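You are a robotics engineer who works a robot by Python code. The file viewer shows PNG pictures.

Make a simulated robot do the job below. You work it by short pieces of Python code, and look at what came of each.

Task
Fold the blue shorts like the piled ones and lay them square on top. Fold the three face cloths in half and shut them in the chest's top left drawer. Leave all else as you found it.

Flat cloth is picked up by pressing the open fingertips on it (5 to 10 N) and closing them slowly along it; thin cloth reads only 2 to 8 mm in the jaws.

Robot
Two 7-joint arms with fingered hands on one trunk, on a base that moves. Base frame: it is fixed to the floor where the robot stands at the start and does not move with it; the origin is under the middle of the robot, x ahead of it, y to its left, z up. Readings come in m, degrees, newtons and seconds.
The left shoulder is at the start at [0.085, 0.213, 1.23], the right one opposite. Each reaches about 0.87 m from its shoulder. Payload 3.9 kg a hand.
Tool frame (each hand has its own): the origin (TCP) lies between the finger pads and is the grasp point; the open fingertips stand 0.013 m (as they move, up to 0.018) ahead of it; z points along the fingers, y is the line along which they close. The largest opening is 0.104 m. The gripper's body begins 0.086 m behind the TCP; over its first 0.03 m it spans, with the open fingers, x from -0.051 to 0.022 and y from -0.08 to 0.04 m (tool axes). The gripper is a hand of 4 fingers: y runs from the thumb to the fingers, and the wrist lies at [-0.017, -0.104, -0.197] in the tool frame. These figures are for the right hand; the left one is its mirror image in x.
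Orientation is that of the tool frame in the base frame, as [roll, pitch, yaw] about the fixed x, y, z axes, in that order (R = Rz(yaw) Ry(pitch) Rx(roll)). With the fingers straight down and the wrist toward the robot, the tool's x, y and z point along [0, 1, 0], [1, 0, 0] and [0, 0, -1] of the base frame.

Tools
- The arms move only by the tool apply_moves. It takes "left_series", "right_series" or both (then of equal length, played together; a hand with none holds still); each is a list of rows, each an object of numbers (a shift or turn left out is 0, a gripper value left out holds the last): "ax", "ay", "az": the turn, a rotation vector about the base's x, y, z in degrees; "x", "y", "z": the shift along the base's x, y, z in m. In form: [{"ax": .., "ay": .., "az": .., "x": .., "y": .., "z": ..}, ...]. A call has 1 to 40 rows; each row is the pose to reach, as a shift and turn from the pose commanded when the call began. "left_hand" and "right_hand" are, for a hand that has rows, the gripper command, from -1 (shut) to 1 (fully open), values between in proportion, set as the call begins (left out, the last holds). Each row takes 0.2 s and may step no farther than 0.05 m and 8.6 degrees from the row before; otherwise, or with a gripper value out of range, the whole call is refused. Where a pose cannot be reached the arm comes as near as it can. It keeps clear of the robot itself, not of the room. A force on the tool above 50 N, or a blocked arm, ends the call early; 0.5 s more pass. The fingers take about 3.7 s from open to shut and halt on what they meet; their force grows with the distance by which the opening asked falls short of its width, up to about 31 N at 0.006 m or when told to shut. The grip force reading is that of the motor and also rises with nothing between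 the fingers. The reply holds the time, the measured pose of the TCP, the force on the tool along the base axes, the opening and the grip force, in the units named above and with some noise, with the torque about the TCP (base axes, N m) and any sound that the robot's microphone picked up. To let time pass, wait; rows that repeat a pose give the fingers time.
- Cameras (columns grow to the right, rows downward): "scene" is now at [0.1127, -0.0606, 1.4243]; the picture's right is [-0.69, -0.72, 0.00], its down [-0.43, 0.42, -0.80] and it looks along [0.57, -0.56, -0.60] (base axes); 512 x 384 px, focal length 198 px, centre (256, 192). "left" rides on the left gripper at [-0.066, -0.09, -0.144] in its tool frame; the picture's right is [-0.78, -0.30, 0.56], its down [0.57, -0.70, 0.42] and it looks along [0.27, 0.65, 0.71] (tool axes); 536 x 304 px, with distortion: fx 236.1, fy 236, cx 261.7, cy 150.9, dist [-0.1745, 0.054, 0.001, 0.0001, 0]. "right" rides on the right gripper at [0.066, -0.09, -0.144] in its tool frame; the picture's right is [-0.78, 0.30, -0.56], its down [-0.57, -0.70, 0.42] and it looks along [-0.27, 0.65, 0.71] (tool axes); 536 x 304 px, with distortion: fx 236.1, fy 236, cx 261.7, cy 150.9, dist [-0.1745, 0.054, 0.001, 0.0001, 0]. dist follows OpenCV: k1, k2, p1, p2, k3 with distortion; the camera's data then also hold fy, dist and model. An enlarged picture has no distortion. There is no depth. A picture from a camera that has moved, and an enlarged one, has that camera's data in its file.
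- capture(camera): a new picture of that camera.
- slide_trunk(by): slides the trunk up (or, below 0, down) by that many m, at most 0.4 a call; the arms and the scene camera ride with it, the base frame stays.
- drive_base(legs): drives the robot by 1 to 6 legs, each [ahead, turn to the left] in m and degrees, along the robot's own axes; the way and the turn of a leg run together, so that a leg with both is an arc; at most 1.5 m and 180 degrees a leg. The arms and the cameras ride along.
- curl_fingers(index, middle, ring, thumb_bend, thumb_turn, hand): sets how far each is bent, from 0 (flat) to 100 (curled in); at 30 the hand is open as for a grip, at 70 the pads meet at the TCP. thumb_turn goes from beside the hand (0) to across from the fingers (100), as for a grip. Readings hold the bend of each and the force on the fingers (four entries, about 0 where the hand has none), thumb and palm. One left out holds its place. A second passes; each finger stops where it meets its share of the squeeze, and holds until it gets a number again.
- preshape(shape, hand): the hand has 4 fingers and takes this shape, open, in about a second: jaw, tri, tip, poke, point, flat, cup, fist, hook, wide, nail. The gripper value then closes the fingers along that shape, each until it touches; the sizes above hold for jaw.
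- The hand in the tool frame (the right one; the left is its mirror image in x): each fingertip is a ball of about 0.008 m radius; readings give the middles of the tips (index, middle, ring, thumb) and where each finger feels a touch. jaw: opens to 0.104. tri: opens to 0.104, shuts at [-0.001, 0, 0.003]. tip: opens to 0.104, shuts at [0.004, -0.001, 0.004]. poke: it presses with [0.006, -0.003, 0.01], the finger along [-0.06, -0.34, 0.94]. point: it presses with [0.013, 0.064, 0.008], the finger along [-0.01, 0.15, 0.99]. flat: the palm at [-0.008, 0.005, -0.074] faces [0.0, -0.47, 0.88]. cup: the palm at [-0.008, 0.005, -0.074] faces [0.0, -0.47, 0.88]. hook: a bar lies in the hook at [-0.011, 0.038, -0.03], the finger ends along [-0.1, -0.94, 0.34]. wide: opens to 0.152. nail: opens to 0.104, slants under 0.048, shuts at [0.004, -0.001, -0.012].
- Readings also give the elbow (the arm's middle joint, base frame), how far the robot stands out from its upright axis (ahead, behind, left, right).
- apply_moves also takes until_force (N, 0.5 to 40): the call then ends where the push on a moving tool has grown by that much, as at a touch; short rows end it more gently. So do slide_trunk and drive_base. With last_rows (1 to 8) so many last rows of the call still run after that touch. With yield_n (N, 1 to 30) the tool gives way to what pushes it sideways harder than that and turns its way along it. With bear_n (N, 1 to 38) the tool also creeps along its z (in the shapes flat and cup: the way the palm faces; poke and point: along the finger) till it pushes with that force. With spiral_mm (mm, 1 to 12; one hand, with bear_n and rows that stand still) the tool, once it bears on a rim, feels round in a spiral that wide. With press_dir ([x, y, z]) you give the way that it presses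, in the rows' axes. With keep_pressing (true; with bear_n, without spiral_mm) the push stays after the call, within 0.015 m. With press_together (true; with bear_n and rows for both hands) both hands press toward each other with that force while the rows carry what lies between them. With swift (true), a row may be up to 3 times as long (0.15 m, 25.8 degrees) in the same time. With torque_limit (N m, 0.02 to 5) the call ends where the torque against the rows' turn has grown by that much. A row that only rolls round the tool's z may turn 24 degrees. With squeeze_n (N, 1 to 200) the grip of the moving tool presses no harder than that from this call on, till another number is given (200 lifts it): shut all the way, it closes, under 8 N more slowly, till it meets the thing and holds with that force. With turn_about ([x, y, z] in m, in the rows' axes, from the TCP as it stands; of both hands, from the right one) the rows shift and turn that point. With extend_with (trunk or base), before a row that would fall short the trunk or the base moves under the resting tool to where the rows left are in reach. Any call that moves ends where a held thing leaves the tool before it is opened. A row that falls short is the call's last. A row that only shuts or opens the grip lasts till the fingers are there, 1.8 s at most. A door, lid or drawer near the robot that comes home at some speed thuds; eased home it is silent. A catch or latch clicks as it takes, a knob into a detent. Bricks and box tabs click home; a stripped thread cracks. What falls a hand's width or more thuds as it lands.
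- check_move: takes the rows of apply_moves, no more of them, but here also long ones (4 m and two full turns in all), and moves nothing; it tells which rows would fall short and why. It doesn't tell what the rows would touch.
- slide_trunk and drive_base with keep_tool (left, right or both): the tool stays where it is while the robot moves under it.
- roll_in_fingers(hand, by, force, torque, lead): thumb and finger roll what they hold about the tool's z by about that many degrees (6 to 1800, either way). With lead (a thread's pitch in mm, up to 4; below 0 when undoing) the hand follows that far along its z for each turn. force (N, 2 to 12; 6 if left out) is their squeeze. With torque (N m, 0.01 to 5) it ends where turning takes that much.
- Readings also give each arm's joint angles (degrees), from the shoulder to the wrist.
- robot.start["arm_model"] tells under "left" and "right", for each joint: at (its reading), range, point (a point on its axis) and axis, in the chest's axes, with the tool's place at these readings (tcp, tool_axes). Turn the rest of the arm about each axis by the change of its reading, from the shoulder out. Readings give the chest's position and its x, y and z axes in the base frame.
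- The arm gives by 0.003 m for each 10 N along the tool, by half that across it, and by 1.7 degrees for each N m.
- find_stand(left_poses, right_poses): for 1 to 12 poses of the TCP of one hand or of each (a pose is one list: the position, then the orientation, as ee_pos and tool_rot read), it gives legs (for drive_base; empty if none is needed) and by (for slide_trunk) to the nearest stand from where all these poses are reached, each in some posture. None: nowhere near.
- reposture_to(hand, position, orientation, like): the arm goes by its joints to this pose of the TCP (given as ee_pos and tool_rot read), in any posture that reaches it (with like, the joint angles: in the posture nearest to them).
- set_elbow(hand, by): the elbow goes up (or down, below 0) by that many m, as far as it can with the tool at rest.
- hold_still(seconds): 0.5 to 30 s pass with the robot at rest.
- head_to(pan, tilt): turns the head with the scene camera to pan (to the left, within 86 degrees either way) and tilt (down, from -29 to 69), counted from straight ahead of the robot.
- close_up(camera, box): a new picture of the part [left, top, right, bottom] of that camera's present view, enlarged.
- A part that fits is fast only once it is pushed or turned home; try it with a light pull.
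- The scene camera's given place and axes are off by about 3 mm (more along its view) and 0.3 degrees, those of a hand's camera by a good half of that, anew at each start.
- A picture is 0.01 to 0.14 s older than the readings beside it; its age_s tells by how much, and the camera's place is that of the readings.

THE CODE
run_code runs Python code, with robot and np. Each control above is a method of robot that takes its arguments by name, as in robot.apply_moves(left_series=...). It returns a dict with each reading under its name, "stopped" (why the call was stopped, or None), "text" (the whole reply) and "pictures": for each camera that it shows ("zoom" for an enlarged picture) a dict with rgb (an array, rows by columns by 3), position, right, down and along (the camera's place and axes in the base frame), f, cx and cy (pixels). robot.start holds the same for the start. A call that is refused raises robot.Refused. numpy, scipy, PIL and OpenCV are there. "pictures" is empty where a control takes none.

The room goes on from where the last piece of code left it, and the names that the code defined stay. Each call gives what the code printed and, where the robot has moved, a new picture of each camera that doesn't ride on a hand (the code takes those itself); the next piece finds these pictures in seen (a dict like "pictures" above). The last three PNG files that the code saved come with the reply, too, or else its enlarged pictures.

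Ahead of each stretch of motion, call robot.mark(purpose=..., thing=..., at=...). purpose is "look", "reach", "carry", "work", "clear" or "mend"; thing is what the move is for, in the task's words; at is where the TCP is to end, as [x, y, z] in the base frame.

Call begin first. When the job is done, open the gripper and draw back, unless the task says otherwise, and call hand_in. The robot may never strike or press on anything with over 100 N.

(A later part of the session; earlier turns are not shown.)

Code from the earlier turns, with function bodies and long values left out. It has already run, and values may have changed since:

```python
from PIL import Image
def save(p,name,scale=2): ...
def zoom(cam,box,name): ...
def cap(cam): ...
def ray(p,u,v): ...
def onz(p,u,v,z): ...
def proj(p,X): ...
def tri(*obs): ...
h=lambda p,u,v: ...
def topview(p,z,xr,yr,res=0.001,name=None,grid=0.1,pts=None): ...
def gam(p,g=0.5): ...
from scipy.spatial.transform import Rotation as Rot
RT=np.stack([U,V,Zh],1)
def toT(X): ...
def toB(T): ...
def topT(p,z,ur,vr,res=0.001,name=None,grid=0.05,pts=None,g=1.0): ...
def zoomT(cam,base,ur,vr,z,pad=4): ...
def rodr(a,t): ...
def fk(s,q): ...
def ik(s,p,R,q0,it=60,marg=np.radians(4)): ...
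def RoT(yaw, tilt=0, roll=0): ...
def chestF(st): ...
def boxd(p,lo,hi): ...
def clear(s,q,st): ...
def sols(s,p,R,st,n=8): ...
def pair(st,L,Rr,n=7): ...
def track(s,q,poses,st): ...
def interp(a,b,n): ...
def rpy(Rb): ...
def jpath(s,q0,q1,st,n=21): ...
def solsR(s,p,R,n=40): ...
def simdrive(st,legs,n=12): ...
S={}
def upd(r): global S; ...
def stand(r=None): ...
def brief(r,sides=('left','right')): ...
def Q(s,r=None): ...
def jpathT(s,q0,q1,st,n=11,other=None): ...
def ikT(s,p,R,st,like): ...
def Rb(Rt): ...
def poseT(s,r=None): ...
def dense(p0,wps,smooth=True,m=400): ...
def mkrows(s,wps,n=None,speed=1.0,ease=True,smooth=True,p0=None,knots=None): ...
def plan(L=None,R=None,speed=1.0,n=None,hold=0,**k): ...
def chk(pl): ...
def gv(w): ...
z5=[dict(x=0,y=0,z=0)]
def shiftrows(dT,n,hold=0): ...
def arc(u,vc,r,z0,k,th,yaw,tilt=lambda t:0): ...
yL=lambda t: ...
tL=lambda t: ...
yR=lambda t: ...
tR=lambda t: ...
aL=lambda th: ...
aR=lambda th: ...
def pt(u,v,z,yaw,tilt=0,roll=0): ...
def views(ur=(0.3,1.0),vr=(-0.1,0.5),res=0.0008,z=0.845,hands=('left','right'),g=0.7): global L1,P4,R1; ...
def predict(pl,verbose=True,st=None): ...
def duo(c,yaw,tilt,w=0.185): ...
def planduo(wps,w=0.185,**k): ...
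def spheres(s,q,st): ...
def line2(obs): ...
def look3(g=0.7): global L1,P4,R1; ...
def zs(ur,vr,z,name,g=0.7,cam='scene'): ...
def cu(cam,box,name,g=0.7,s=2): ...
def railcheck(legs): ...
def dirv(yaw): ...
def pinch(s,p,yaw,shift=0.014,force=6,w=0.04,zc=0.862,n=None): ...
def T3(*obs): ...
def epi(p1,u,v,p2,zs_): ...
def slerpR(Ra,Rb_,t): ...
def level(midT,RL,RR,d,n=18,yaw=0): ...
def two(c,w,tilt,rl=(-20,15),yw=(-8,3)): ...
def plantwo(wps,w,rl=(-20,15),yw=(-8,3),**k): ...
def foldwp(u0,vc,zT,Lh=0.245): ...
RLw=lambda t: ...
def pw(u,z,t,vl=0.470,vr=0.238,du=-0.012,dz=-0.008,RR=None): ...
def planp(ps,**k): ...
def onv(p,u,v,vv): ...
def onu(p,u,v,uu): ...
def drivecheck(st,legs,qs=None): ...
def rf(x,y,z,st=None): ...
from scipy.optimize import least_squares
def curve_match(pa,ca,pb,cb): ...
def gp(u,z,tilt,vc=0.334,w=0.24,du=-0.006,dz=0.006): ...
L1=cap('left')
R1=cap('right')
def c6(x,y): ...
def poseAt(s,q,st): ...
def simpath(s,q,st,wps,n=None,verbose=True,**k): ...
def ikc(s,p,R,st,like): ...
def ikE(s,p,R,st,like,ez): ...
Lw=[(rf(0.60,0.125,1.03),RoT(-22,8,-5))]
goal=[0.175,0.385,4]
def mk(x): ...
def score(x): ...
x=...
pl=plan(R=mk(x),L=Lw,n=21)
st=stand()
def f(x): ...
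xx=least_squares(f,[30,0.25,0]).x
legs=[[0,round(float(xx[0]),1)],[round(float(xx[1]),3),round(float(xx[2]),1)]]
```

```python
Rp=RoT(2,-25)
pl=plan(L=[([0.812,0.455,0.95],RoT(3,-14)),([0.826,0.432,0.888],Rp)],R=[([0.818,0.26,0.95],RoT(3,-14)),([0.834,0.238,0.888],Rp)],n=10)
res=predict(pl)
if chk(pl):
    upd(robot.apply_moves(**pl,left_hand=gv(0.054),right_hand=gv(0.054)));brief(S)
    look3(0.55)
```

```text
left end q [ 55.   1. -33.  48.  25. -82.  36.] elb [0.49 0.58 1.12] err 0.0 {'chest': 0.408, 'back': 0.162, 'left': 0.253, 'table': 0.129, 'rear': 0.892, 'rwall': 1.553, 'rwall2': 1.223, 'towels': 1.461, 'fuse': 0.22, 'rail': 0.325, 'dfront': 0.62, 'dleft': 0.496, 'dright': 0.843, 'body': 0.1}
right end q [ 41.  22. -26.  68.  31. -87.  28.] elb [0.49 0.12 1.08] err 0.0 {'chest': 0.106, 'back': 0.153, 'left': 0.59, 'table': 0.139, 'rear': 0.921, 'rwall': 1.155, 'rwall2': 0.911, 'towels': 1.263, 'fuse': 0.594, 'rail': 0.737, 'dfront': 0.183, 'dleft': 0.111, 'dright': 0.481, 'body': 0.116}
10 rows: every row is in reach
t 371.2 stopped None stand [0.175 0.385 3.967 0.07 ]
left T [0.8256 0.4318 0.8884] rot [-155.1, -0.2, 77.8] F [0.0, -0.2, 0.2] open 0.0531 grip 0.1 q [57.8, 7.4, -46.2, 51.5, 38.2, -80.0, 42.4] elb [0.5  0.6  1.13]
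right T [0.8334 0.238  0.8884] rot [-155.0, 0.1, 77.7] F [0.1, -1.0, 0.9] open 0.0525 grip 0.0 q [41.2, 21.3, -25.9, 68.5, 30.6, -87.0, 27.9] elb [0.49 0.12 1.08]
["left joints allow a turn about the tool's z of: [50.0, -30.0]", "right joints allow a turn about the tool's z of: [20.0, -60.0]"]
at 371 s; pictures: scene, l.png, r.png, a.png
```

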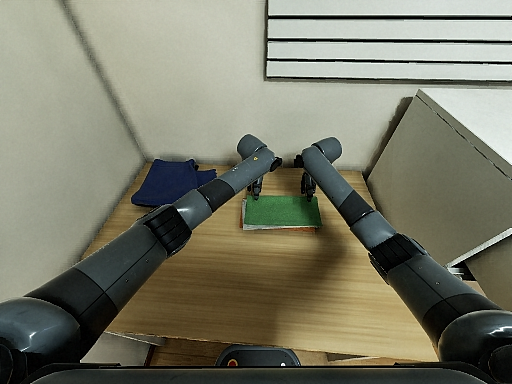

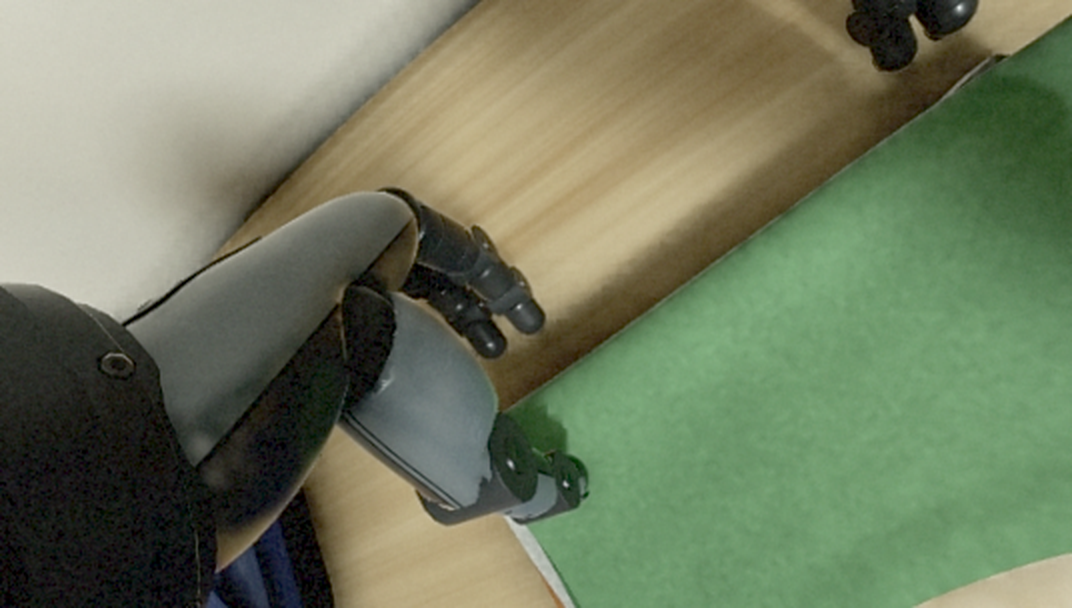

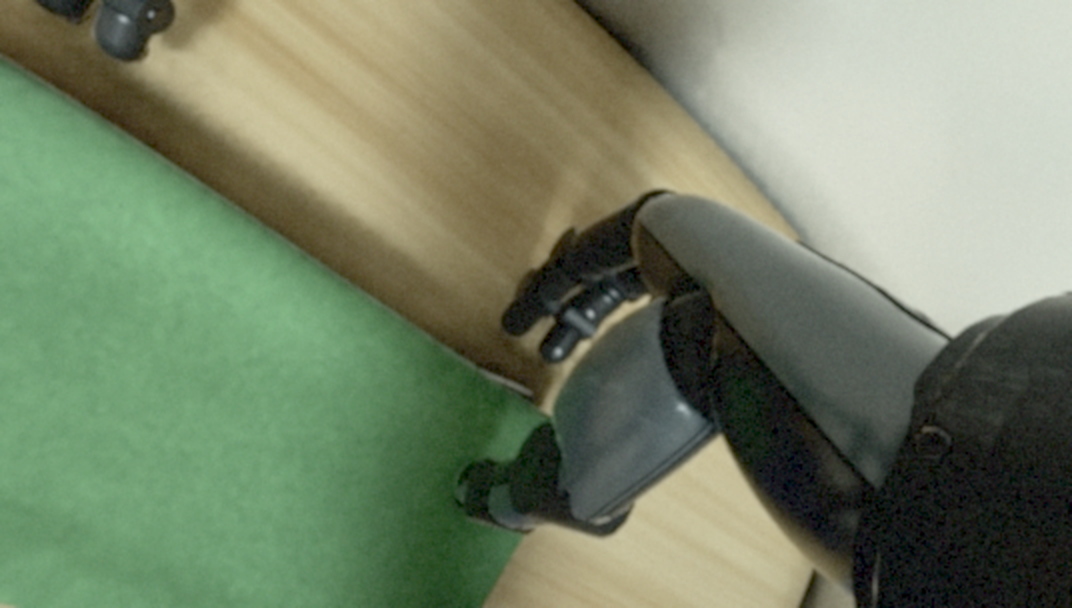

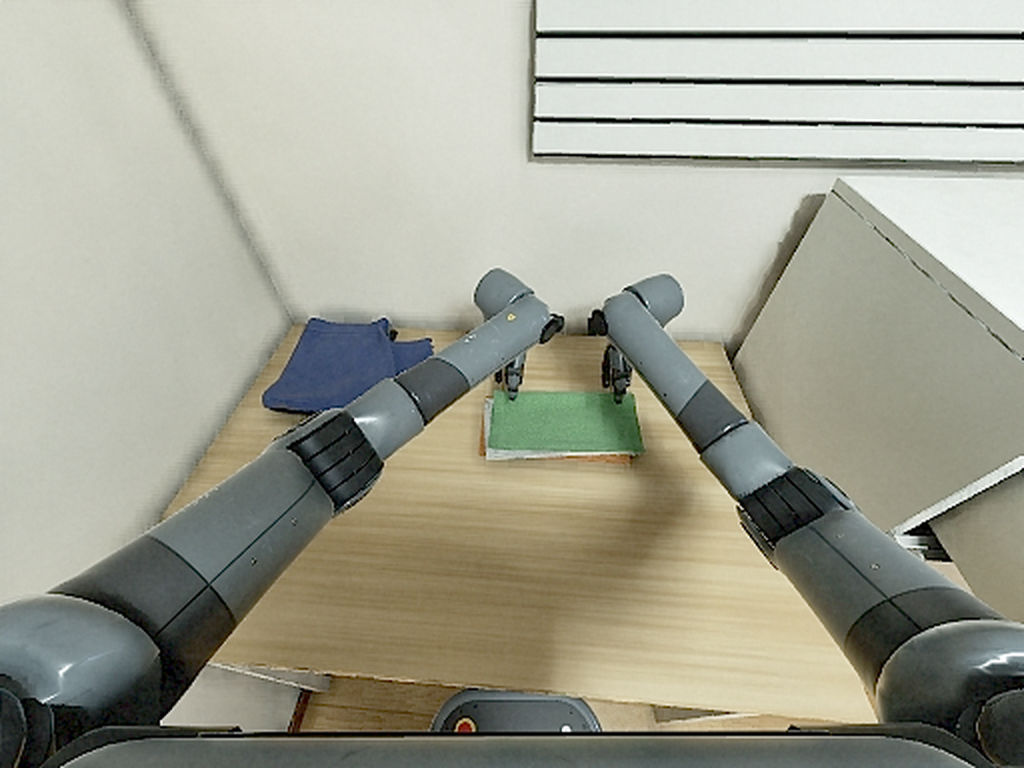

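```python
print(toT(L1['position']).round(3),toT(R1['position']).round(3))
for px in ((510,405),(560,373),(620,330),(700,275)):print('L edge',toT(onz(*h(L1,*px),0.872)).round(4))
for px in ((380,303),(440,343),(480,370),(540,410)):print('R edge',toT(onz(*h(R1,*px),0.872)).round(4))
print('R white',toT(onz(*h(R1,525,388),0.858)).round(4))
for s in ('left','right'):
    p,R=poseT(s);print(s,[np.round(p+R@np.array(a),4).tolist() for a in S[s+'_fingertips']])
```

```text
[0.808 0.364 1.056] [0.811 0.304 1.056]
L edge [0.8294 0.4481 0.872 ]
L edge [0.83   0.4218 0.872 ]
L edge [0.832  0.3917 0.872 ]
L edge [0.8333 0.3547 0.872 ]
R edge [0.8338 0.2999 0.872 ]
R edge [0.8351 0.272  0.872 ]
R edge [0.8358 0.2523 0.872 ]
R edge [0.8369 0.2205 0.872 ]
R white [0.843  0.2261 0.858 ]
left [[0.8548, 0.4231, 0.87], [0.8541, 0.4439, 0.8697], [0.8555, 0.4662, 0.8738], [0.7928, 0.431, 0.9009]]
right [[0.8623, 0.2492, 0.8703], [0.8625, 0.2274, 0.8695], [0.866, 0.2052, 0.8743], [0.7991, 0.237, 0.9005]]
at 371 s; pictures: none, as the robot has not moved
```

```python
pl=plan(L=[([0.8205,0.432,0.873],Rp)],R=[([0.8295,0.238,0.873],Rp)],n=2)
if chk(pl):
    upd(robot.apply_moves(**pl))
    upd(robot.apply_moves(left_series=z5*4,right_series=z5*4,bear_n=3));brief(S)
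for s in ('left','right'):
    p,R=poseT(s);print(s,S[s+'_finger forces'],[np.round(p+R@np.array(a),4).tolist() for a in S[s+'_fingertips']])
L1=cap('left');R1=cap('right')
for p,n in ((L1,'l.png'),(R1,'r.png')):Image.fromarray(gam(p,0.5)).resize((1072,608),Image.LANCZOS).save(n)
```

```text
2 rows: every row is in reach
t 373.4 stopped None stand [0.175 0.385 3.967 0.07 ]
left T [0.8185 0.4318 0.8689] rot [-155.1, 0.3, 77.3] F [0.0, -0.3, 0.1] open 0.0531 grip 0.1 q [55.6, 7.4, -46.7, 52.1, 37.4, -78.1, 42.2] elb [0.49 0.6  1.12]
right T [0.8293 0.2374 0.8701] rot [-155.0, 0.0, 77.7] F [0.1, -1.0, 1.0] open 0.0525 grip 0.2 q [39.8, 20.9, -26.5, 67.8, 30.0, -84.9, 27.8] elb [0.48 0.12 1.08]
["left joints allow a turn about the tool's z of: [50.0, -30.0]", "right joints allow a turn about the tool's z of: [30.0, -60.0]"]
left [0.0, 0.1, 0.1, 0.1, 0.0, 0.0] [[0.8477, 0.4227, 0.8506], [0.8472, 0.4436, 0.8501], [0.8487, 0.4659, 0.854], [0.7857, 0.4314, 0.8814]]
right [0.0, 0.0, 0.0, 0.0, 0.0, 0.0] [[0.8582, 0.2486, 0.852], [0.8584, 0.2268, 0.8512], [0.8619, 0.2046, 0.8559], [0.795, 0.2363, 0.8822]]
at 373 s; pictures: scene, l.png, r.png
```

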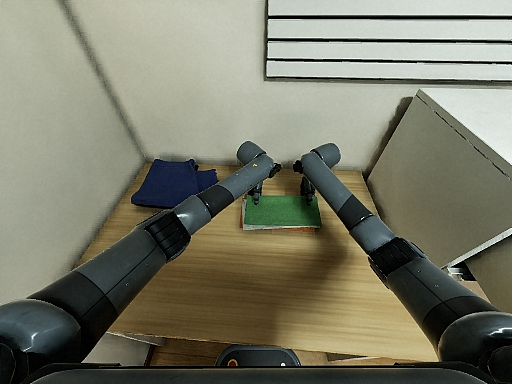

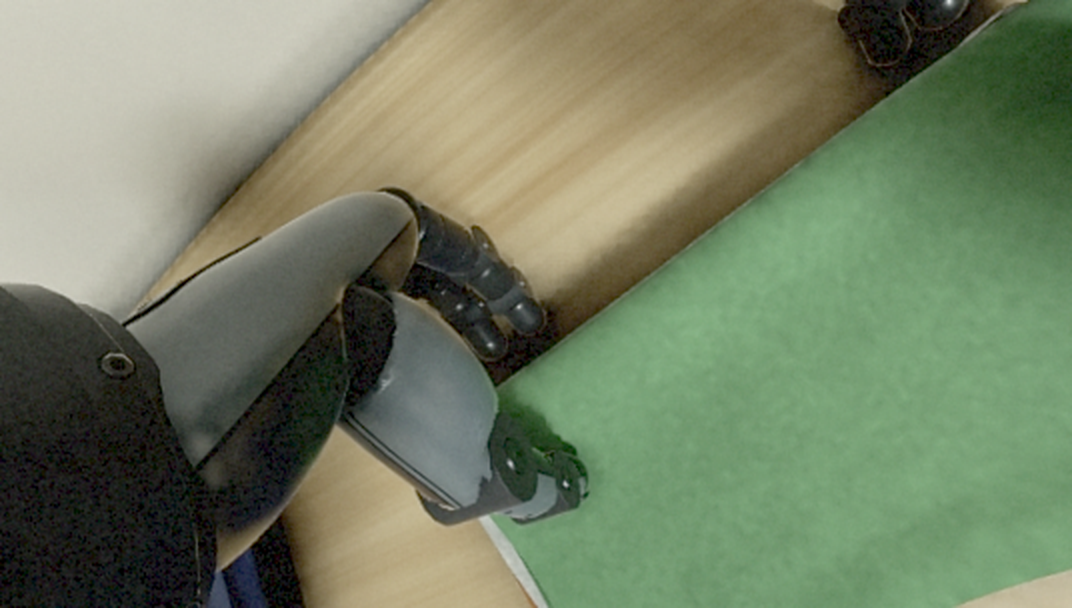

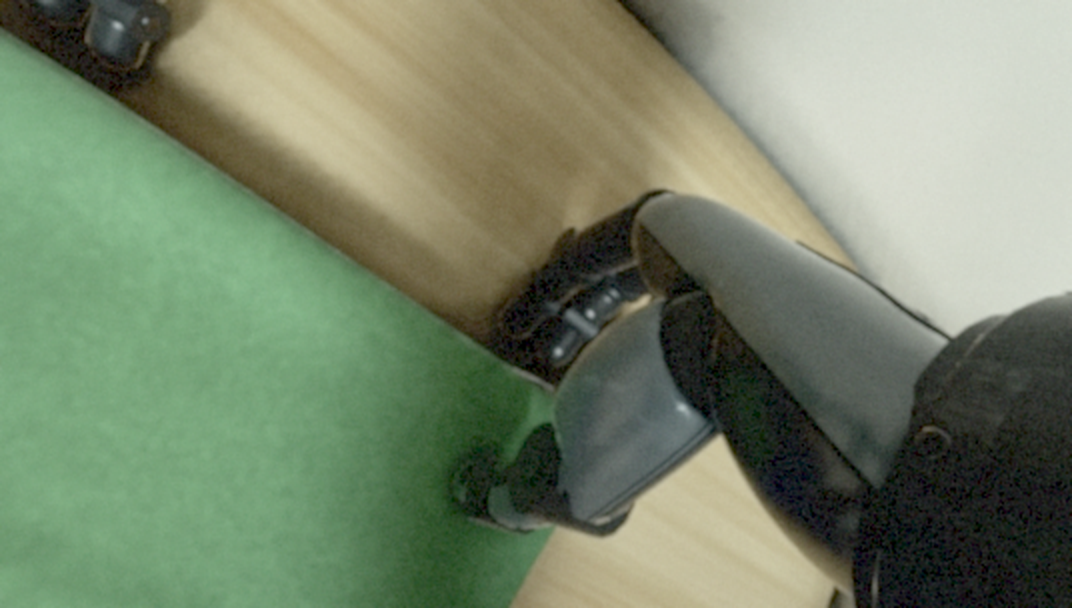

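```python
upd(robot.apply_moves(left_series=z5*4,right_series=z5*4,bear_n=4));brief(S)
for s in ('left','right'):
    p,R=poseT(s);print(s,S[s+'_finger forces'],[np.round(p+R@np.array(a),4).tolist() for a in S[s+'_fingertips']])
```

```text
t 374.5 stopped None stand [0.175 0.385 3.967 0.07 ]
left T [0.8168 0.4318 0.8636] rot [-155.1, 0.3, 77.3] F [0.7, 0.0, 1.6] open 0.0531 grip 0.2 q [55.1, 7.2, -46.9, 51.9, 37.1, -77.6, 42.3] elb [0.49 0.6  1.12]
right T [0.8279 0.2376 0.8689] rot [-155.2, 0.0, 77.7] F [1.0, -1.3, 3.0] open 0.0525 grip 0.0 q [39.4, 20.9, -26.5, 68.3, 29.8, -84.8, 28.0] elb [0.48 0.12 1.08]
["left joints allow a turn about the tool's z of: [50.0, -30.0]", "right joints allow a turn about the tool's z of: [30.0, -60.0]"]
left [1.4, 0.1, 0.0, 0.0, 0.1, 0.0] [[0.8459, 0.4227, 0.8453], [0.8454, 0.4435, 0.8448], [0.847, 0.4658, 0.8487], [0.784, 0.4314, 0.8761]]
right [1.9, 0.0, 0.1, 0.0, 0.0, 0.0] [[0.8569, 0.2487, 0.8509], [0.8571, 0.2269, 0.8501], [0.8606, 0.2047, 0.8548], [0.7936, 0.2365, 0.8809]]
at 375 s; pictures: scene
```

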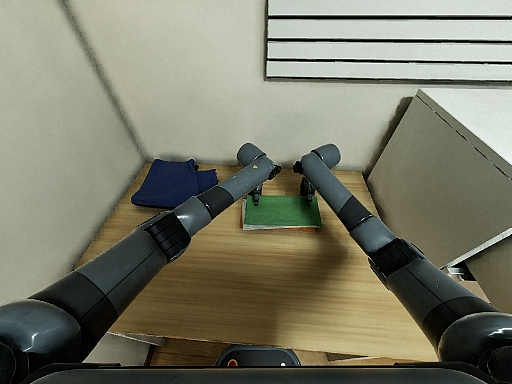

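```python
robot.mark(purpose='reach',thing='stack of three face cloths',at=[float(v) for v in toB([0.81,0.238,0.862])])
pl={}
for s in ('left','right'):
    p,R=poseT(s);D0=0.069;th0=np.radians(25)
    zf=p[2]-(D0/2*np.sin(th0)+0.004*np.cos(th0));ut=p[0]-(D0/2*np.cos(th0)+0.003*np.sin(th0))
    rows=[]
    for i in range(1,8):
        w=max(0.053-0.0056*(i+0.5),0.016);D=w+0.016;a=25+6*(0.053-w)/0.037;th=np.radians(a)
        P=np.array([ut+D/2*np.cos(th)+0.003*np.sin(th),p[1],zf+D/2*np.sin(th)+0.004*np.cos(th)])
        dp=RT@(P-p);rv=RT@Rot.from_matrix(RoT(2,-a)@RoT(2,-25).T).as_rotvec(degrees=True)
        rows.append(dict(x=float(dp[0]),y=float(dp[1]),z=float(dp[2]),ax=float(rv[0]),ay=float(rv[1]),az=float(rv[2])))
    pl[s+'_series']=rows+[rows[-1]]*3
if chk(pl):
    upd(robot.apply_moves(**pl,left_hand=-1,right_hand=-1));brief(S)
for s in ('left','right'):
    p,R=poseT(s);print(s,S[s+'_finger forces'],[np.round(p+R@np.array(a),4).tolist() for a in S[s+'_fingertips']])
L1=cap('left');R1=cap('right')
for p,n in ((L1,'l.png'),(R1,'r.png')):Image.fromarray(gam(p,0.5)).resize((1072,608),Image.LANCZOS).save(n)
ZS=zs((0.63,0.90),(0.14,0.54),0.86,'a.png',g=0.6)
```

```text
10 rows: every row is in reach
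t 377.0 stopped None stand [0.175 0.385 3.967 0.07 ]
left T [0.799  0.4318 0.8568] rot [-148.9, 0.4, 77.3] F [0.6, -1.9, 2.1] open 0.0083 grip 0.1 q [56.4, 5.6, -45.8, 47.8, 40.9, -81.0, 39.9] elb [0.49 0.59 1.12]
right T [0.8105 0.2388 0.8618] rot [-148.9, -0.3, 77.6] F [1.5, -0.2, 3.3] open 0.0058 grip 0.0 q [40.7, 19.9, -26.3, 65.2, 32.6, -89.0, 27.0] elb [0.49 0.12 1.08]
["left joints allow a turn about the tool's z of: [40.0, -30.0]", "right joints allow a turn about the tool's z of: [20.0, -50.0]"]
left [0.0, 0.0, 0.0, 0.1, 0.0, 0.0] [[0.8028, 0.4255, 0.8489], [0.8037, 0.4429, 0.8496], [0.7989, 0.462, 0.8563], [0.7766, 0.4311, 0.8663]]
right [0.0, 0.1, 0.1, 0.0, 0.1, 0.1] [[0.8135, 0.2464, 0.8541], [0.8145, 0.2278, 0.8538], [0.8105, 0.21, 0.8608], [0.787, 0.2357, 0.8711]]
at 378 s; pictures: scene, l.png, r.png, a.png
```

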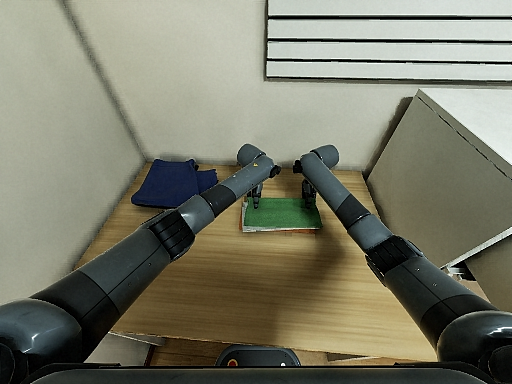

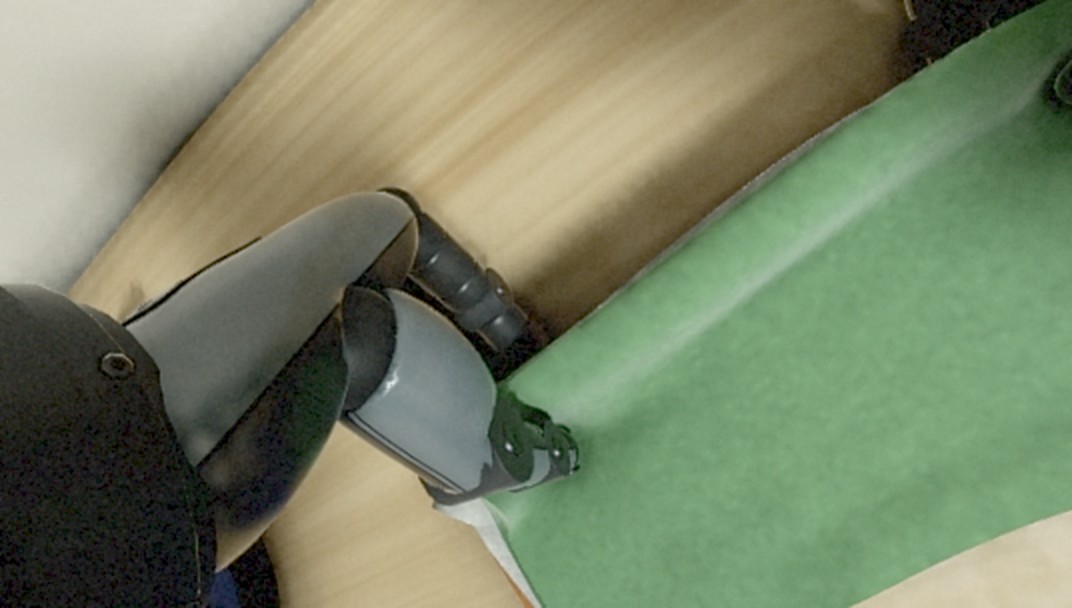

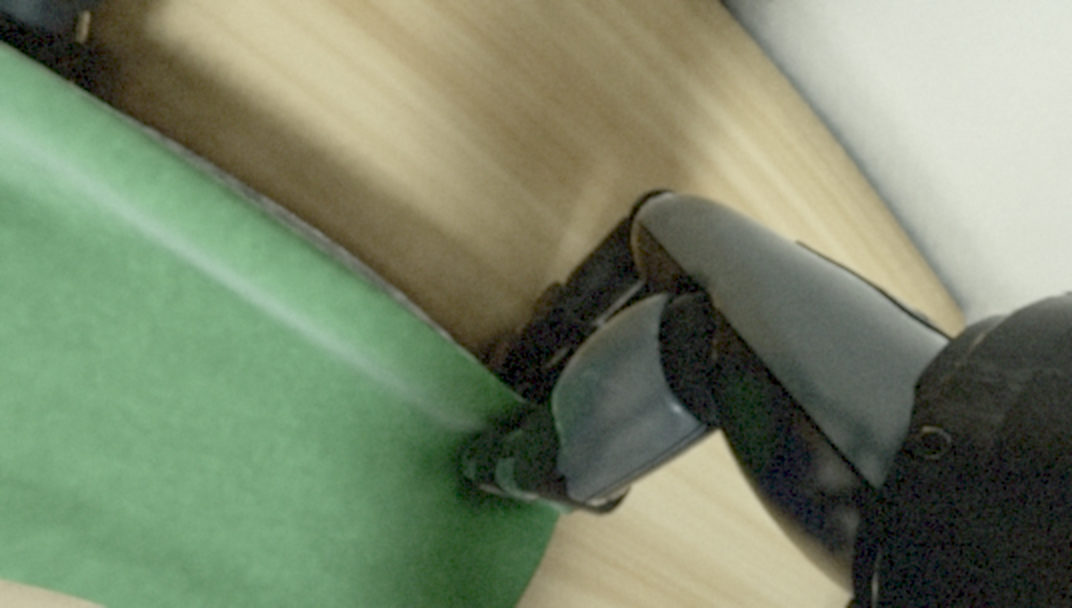

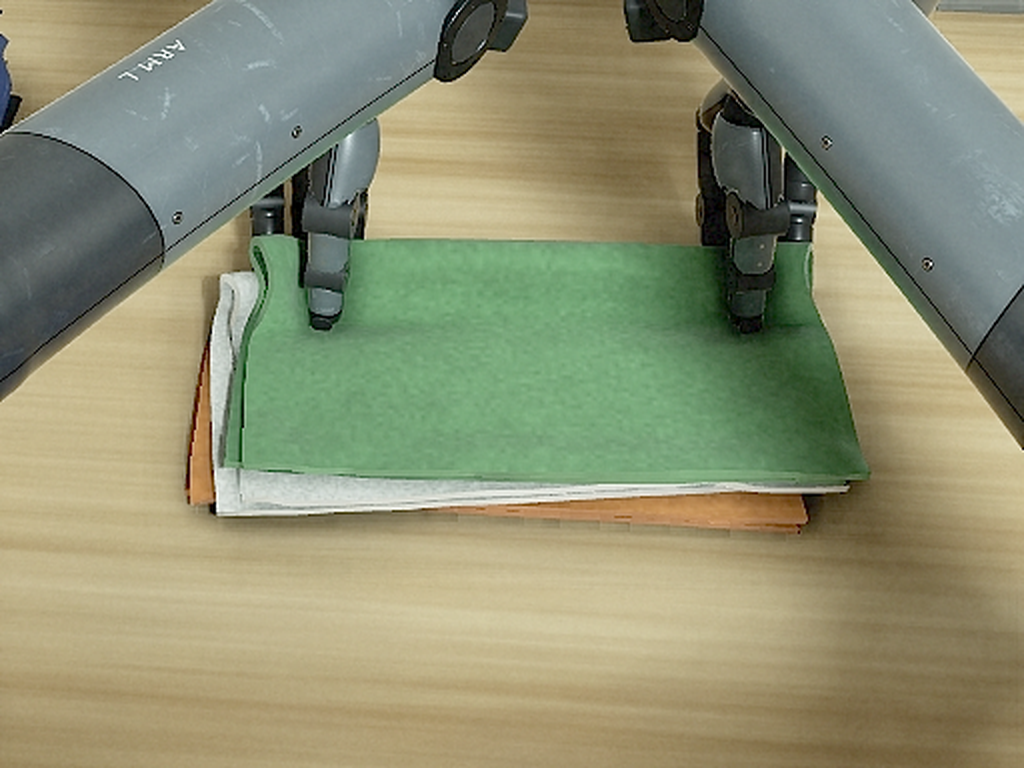

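```python
robot.mark(purpose='carry',thing='stack of three face cloths',at=[float(v) for v in toB([0.78,0.238,0.93])])
pL,RL_=poseT('left');pR,RR_=poseT('right')
pl=plan(L=[(pL+[-0.002,0,0.02],RoT(2,-28)),(pL+[-0.025,0,0.068],RoT(2,-16))],R=[(pR+[-0.002,0,0.02],RoT(2,-28)),(pR+[-0.025,0,0.068],RoT(2,-16))],n=6)
if chk(pl):
    upd(robot.apply_moves(**pl));brief(S)
L1=cap('left');R1=cap('right')
for p,n in ((L1,'l.png'),(R1,'r.png')):Image.fromarray(gam(p,0.5)).resize((1072,608),Image.LANCZOS).save(n)
ZS=zs((0.63,0.90),(0.14,0.54),0.88,'a.png',g=0.6)
```

```text
6 rows: every row is in reach
t 379.8 stopped None stand [0.175 0.385 3.967 0.07 ]
left T [0.7734 0.4319 0.9238] rot [-164.1, -0.3, 77.6] F [-0.3, -2.1, -0.1] open 0.0 grip 30.8 q [43.7, 16.2, -45.7, 84.8, 26.1, -88.5, 52.0] elb [0.46 0.66 1.08]
right T [0.7851 0.2379 0.9295] rot [-164.2, 0.1, 77.1] F [0.4, 1.4, 0.4] open 0.0 grip 30.9 q [27.6, 24.9, -23.4, 96.0, 23.2, -91.8, 33.9] elb [0.43 0.08 1.05]
["left joints allow a turn about the tool's z of: [100.0, -30.0]", "right joints allow a turn about the tool's z of: [20.0, -110.0]"]
at 380 s; pictures: scene, l.png, r.png, a.png
```

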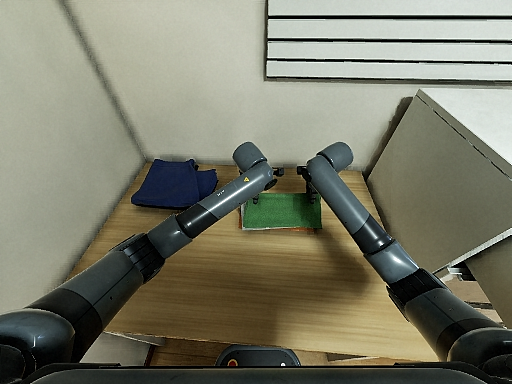

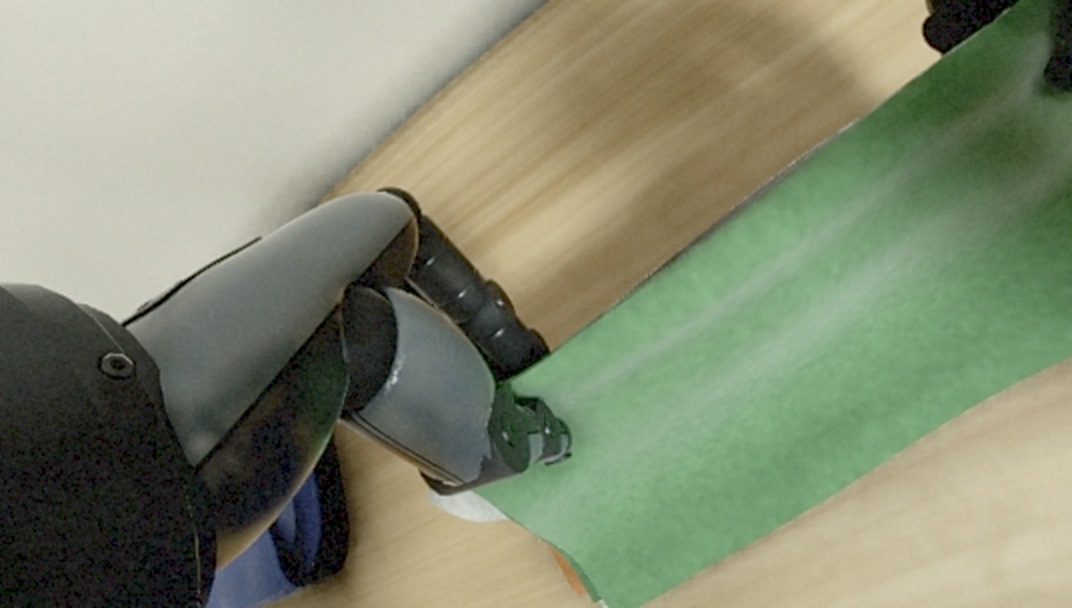

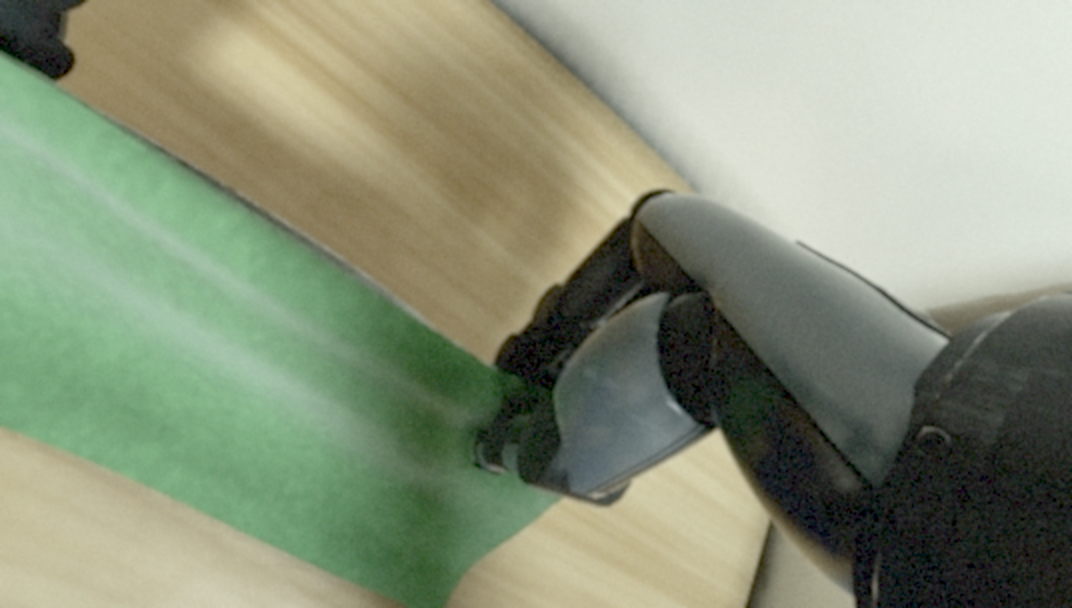

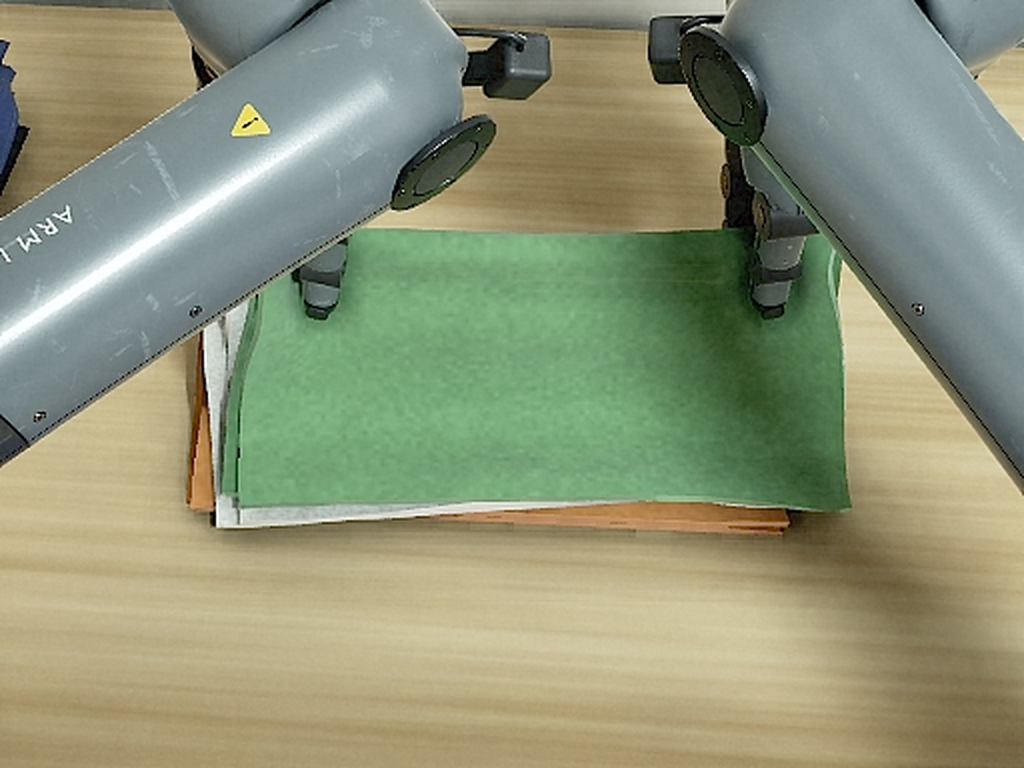

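```python
pL,RL_=poseT('left');pR,RR_=poseT('right');W=float(np.linalg.norm((pL-pR)[:2]));print(W)
ps=[duo([0.765,0.338,0.985],3,-6,W),duo([0.755,0.375,1.07],4,6,W),duo([0.754,0.425,1.145],4,15,W)]
pl=planp(ps,n=11);predict(pl)
robot.mark(purpose='carry',thing='stack of three face cloths',at=[float(v) for v in toB(ps[-1][1][0])])
if chk(pl):
    upd(robot.apply_moves(**pl));brief(S)
look3(0.55)
```

```text
0.1943354059352027
left end q [ 39.  34. -34. 125.  14. -97.  53.] elb [0.43 0.75 1.1 ] err 0.0 {'chest': 0.406, 'back': 0.226, 'left': 0.195, 'table': 0.175, 'rear': 0.896, 'rwall': 1.554, 'rwall2': 1.221, 'towels': 1.464, 'fuse': 0.185, 'rail': 0.326, 'dfront': 0.591, 'dleft': 0.454, 'dright': 0.811, 'body': 0.129}
right end q [ 35.  23. -29. 123.   6. -99.  44.] elb [0.46 0.1  1.06] err 0.0 {'chest': 0.098, 'back': 0.214, 'left': 0.598, 'table': 0.139, 'rear': 0.919, 'rwall': 1.14, 'rwall2': 0.884, 'towels': 1.261, 'fuse': 0.577, 'rail': 0.737, 'dfront': 0.168, 'dleft': 0.084, 'dright': 0.454, 'body': 0.13}
11 rows: every row is in reach
t 382.8 stopped None stand [0.176 0.385 3.967 0.07 ]
left T [0.7478 0.5218 1.145 ] rot [164.9, 0.4, 79.8] F [0.7, -1.9, -0.2] open 0.0 grip 31.6 q [38.5, 34.0, -33.6, 125.0, 13.7, -96.7, 53.7] elb [0.43 0.75 1.1 ]
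right T [0.7614 0.3284 1.1444] rot [165.1, 0.3, 79.5] F [-0.1, 1.2, -0.1] open 0.0 grip 30.9 q [35.2, 23.4, -29.0, 123.0, 5.7, -99.2, 43.9] elb [0.47 0.1  1.06]
["left joints allow a turn about the tool's z of: [240.0, -30.0]", "right joints allow a turn about the tool's z of: [30.0, -240.0]"]
at 384 s; pictures: scene, l.png, r.png, a.png
```

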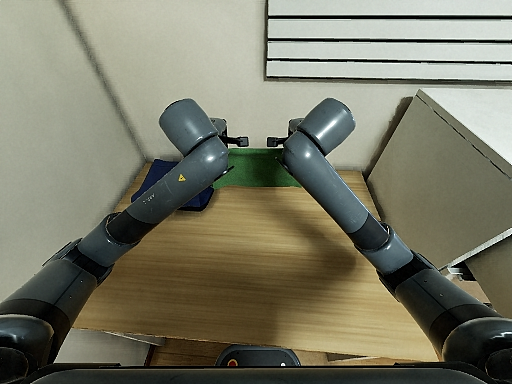

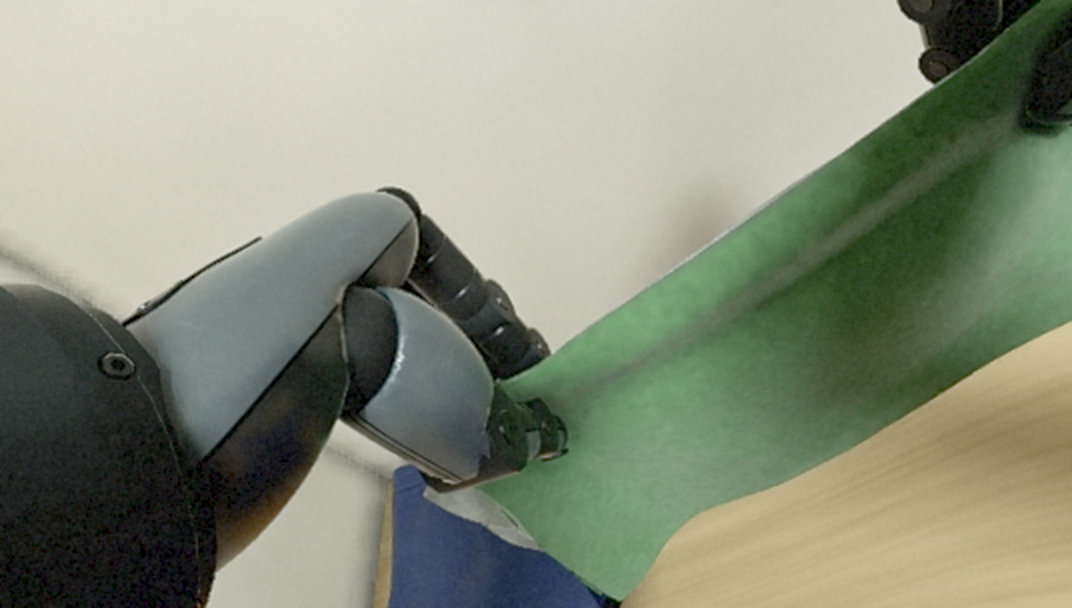

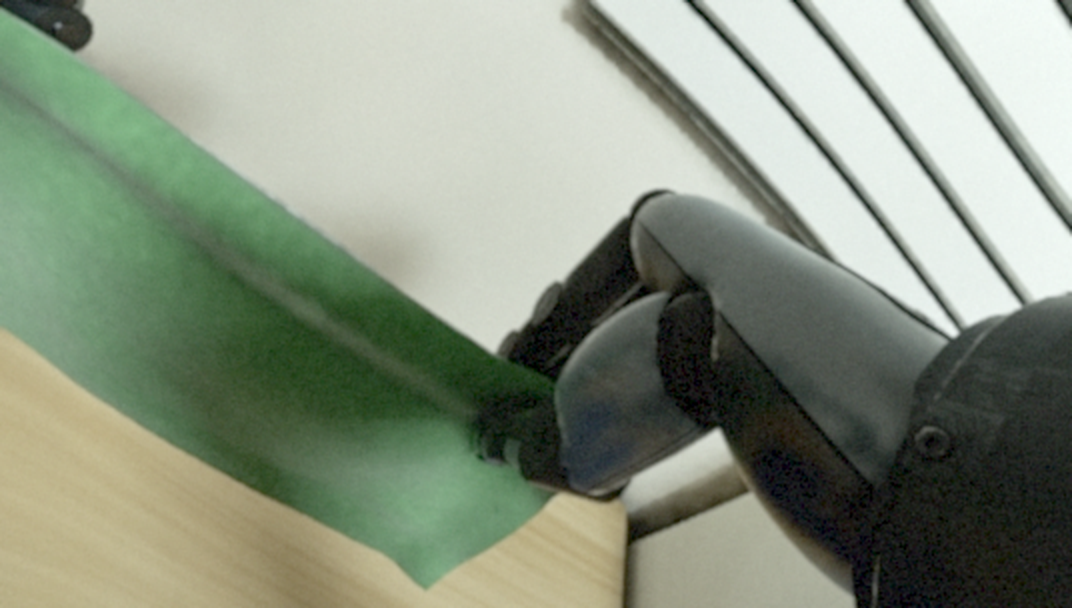

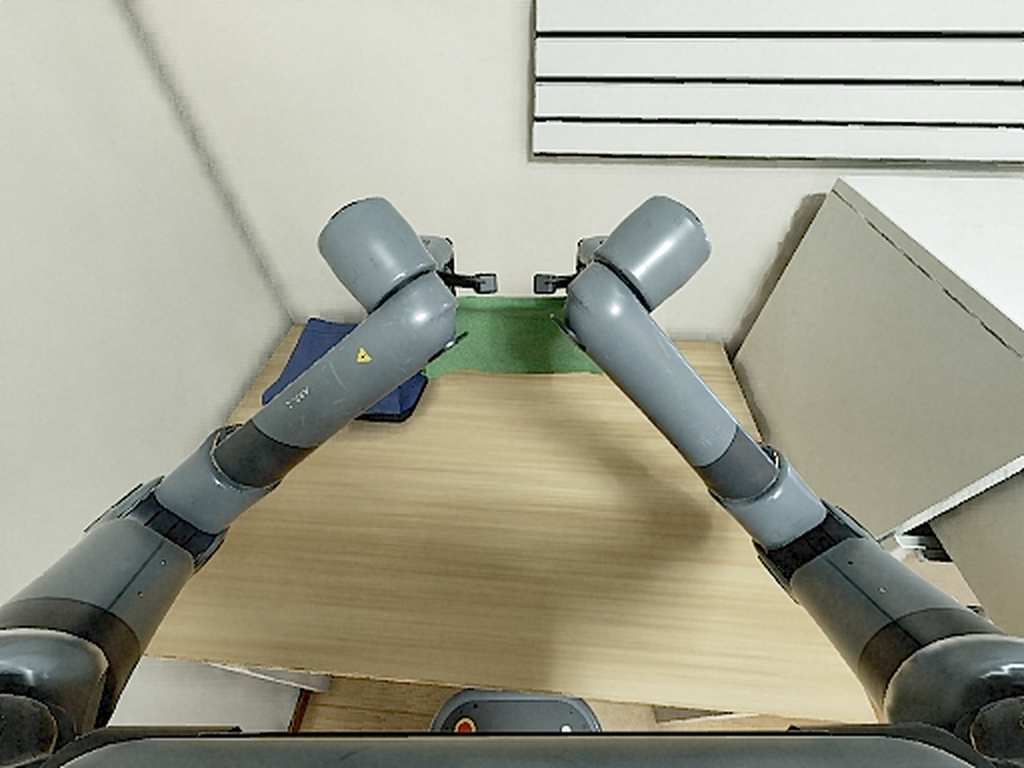

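```python
ZS=cu('scene',[195,135,320,205],'a.png',g=0.6)
st=stand();st2=(st[0],st[1],st[2],0.285);goal=[-0.22,-0.272,0]
for l1,a1,l4 in ((-0.28,-15,-0.14),(-0.25,-20,-0.18),(-0.27,-30,-0.16),(-0.24,-10,-0.2)):
    def LG(x):return [[l1,a1],[0,round(float(x[0]),1)],[round(float(x[1]),3),0],[l4,round(float(x[2]),1)]]
    def f(x):
        e=simdrive(st2,[[l1,a1],[0,x[0]],[x[1],0],[l4,x[2]]])[-1];return [(e[0]-goal[0])*100,(e[1]-goal[1])*100,e[2]-goal[2]]
    xx=least_squares(f,[-70,0.7,90]).x;e,c=drivecheck(st2,LG(xx));print(LG(xx),e,{k:v for k,v in c.items() if v<0.2})
    print('   ',[np.round(simdrive(st2,LG(xx)[:k])[-1][:3],2).tolist() for k in (1,2,3)])
```

```text
[[-0.28, -15], [0, -81.2], [0.765, 0], [-0.14, 92.2]] [-0.22  -0.272 -0.033  0.285] {'chest': 0.118, 'rwall': -0.023, 'rwall2': 0.164, 'fuse': 0.124, 'dfront': 0.056, 'dleft': 0.079, 'dright': 0.079, 'base': 0.105}
    [[-0.1, 0.4, -11.03], [-0.1, 0.4, -92.23], [-0.13, -0.36, -92.23]]
[[-0.25, -20], [0, -76.6], [0.8, 0], [-0.18, 92.6]] [-0.22  -0.272 -0.033  0.285] {'chest': 0.116, 'rwall': -0.003, 'rwall2': 0.14, 'fuse': 0.132, 'dfront': 0.056, 'dleft': 0.079, 'dright': 0.08, 'base': 0.101}
    [[-0.07, 0.41, -16.03], [-0.07, 0.41, -92.63], [-0.11, -0.39, -92.63]]
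[[-0.27, -30], [0, -66.4], [0.812, 0], [-0.16, 92.4]] [-0.22  -0.272 -0.033  0.285] {'chest': 0.115, 'rwall': -0.013, 'rwall2': 0.152, 'fuse': 0.137, 'dfront': 0.056, 'dleft': 0.079, 'dright': 0.079, 'base': 0.101}
    [[-0.09, 0.44, -26.03], [-0.09, 0.44, -92.43], [-0.12, -0.38, -92.43]]
[[-0.24, -10], [0, -86.3], [0.791, 0], [-0.2, 92.3]] [-0.22  -0.272 -0.033  0.285] {'chest': 0.118, 'rwall': 0.012, 'rwall2': 0.127, 'fuse': 0.118, 'dfront': 0.056, 'dleft': 0.079, 'dright': 0.081, 'base': 0.102}
    [[-0.06, 0.39, -6.03], [-0.06, 0.39, -92.33], [-0.1, -0.4, -92.33]]
at 384 s; pictures: a.png
```

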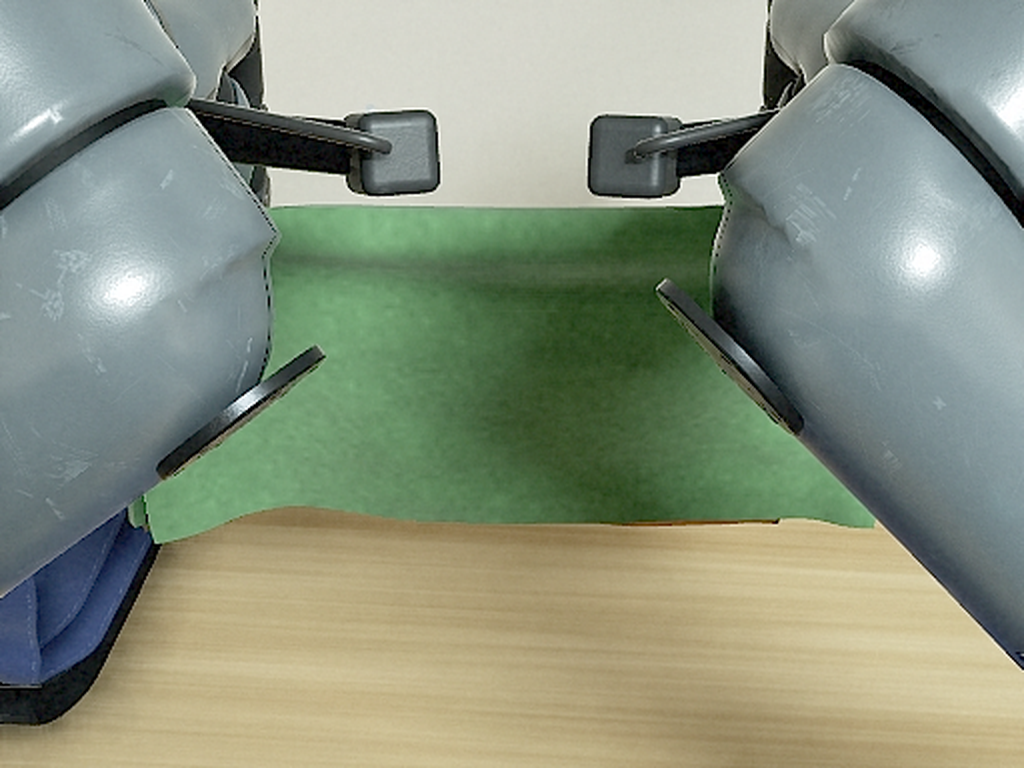

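```python
for l1,a1,l4,l5 in ((-0.28,-12,0.0,-0.11),(-0.28,-12,0.08,-0.15),(-0.29,-12,0.12,-0.18)):
    def LG(x):return [[l1,a1],[0,round(float(x[0]),1)],[round(float(x[1]),3),0],[l4,round(float(x[2]),1)],[l5,0]]
    def f(x):
        e=simdrive(st2,[[l1,a1],[0,x[0]],[x[1],0],[l4,x[2]],[l5,0]])[-1];return [(e[0]-goal[0])*100,(e[1]-goal[1])*100,e[2]-goal[2]]
    xx=least_squares(f,[-70,0.7,90]).x;e,c=drivecheck(st2,LG(xx));print(LG(xx),e,{k:v for k,v in c.items() if v<0.2})
    print('   ',[np.round(simdrive(st2,LG(xx)[:k])[-1][:3],2).tolist() for k in (1,2,3,4)])
    if l4==0.08:legs=LG(xx)
```

```text
[[-0.28, -12], [0, -82.5], [0.666, 0], [0.0, 90.5], [-0.11, 0]] [-0.22  -0.271 -0.033  0.285] {'chest': 0.117, 'rwall': 0.035, 'rwall2': 0.164, 'fuse': 0.119, 'dfront': 0.059, 'dleft': 0.08, 'dright': 0.079, 'base': 0.105}
    [[-0.1, 0.39, -8.03], [-0.1, 0.39, -90.53], [-0.11, -0.27, -90.53], [-0.11, -0.27, -0.03]]
[[-0.28, -12], [0, -83.5], [0.615, 0], [0.08, 91.5], [-0.15, 0]] [-0.22  -0.272 -0.033  0.285] {'chest': 0.104, 'rwall': 0.07, 'rwall2': 0.166, 'fuse': 0.119, 'dfront': 0.056, 'dleft': 0.079, 'dright': 0.079, 'base': 0.105}
    [[-0.1, 0.39, -8.03], [-0.1, 0.39, -91.53], [-0.12, -0.22, -91.53], [-0.07, -0.27, -0.03]]
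[[-0.29, -12], [0, -82.2], [0.59, 0], [0.12, 90.2], [-0.18, 0]] [-0.22  -0.272 -0.033  0.285] {'chest': 0.1, 'rwall': 0.096, 'rwall2': 0.162, 'fuse': 0.118, 'dfront': 0.058, 'dleft': 0.079, 'dright': 0.079, 'base': 0.106}
    [[-0.11, 0.39, -8.03], [-0.11, 0.39, -90.23], [-0.12, -0.2, -90.23], [-0.04, -0.27, -0.03]]
at 384 s; pictures: none, as the robot has not moved
```

```python
robot.mark(purpose='carry',thing='stack of three face cloths',at=[float(v) for v in toB([0.36,-0.369,1.36])])
upd(robot.slide_trunk(by=0.212));brief(S)
st=stand();l1,a1,l4,l5=-0.28,-12,0.08,-0.15
def LG(x):return [[l1,a1],[0,round(float(x[0]),1)],[round(float(x[1]),3),0],[l4,round(float(x[2]),1)],[l5,0]]
def f(x):
    e=simdrive(st,[[l1,a1],[0,x[0]],[x[1],0],[l4,x[2]],[l5,0]])[-1];return [(e[0]-goal[0])*100,(e[1]-goal[1])*100,e[2]-goal[2]]
legs=LG(least_squares(f,[-70,0.7,90]).x);e,c=drivecheck(st,legs);print(legs,e,c)
if min(c.values())>0.045:
    upd(robot.drive_base(legs=legs));brief(S)
    look3(0.8)
```

```text
t 386.8 stopped None stand [0.176 0.385 3.967 0.282]
left T [0.7487 0.5217 1.356 ] rot [165.0, 0.4, 79.8] F [0.7, -1.4, -0.2] open 0.0 grip 31.1 q [38.8, 34.5, -34.1, 125.0, 14.0, -96.4, 54.3] elb [0.43 0.75 1.31]
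right T [0.7618 0.3285 1.3551] rot [165.2, 0.3, 79.5] F [0.1, 1.1, -0.2] open 0.0 grip 30.8 q [35.1, 23.9, -29.2, 123.1, 5.9, -99.0, 44.3] elb [0.47 0.1  1.28]
[[-0.28, -12], [0, -83.5], [0.616, 0], [0.08, 91.6], [-0.15, 0]] [-0.22  -0.272  0.067  0.282] {'chest': 0.1, 'back': 0.271, 'left': 0.198, 'table': 0.377, 'rear': 0.399, 'rwall': 0.069, 'rwall2': 0.165, 'towels': 0.473, 'fuse': 0.117, 'rail': 0.264, 'dfront': 0.056, 'dleft': 0.078, 'dright': 0.078, 'base': 0.105}
t 409.4 stopped None stand [-0.19  -0.267  1.221  0.282]
left T [ 0.3885 -0.1581  1.3572] rot [165.0, 0.1, 77.1] F [0.5, -2.3, 0.1] open 0.0 grip 31.3 q [39.0, 34.5, -34.0, 125.0, 14.1, -96.8, 54.1] elb [0.08 0.09 1.31]
right T [ 0.3924 -0.3518  1.3567] rot [165.1, 0.0, 77.0] F [1.0, 2.3, -0.1] open 0.0 grip 31.5 q [35.1, 23.8, -28.9, 123.2, 6.2, -99.0, 44.0] elb [ 0.09 -0.57  1.28]
at 410 s; pictures: scene, l.png, r.png, a.png
```

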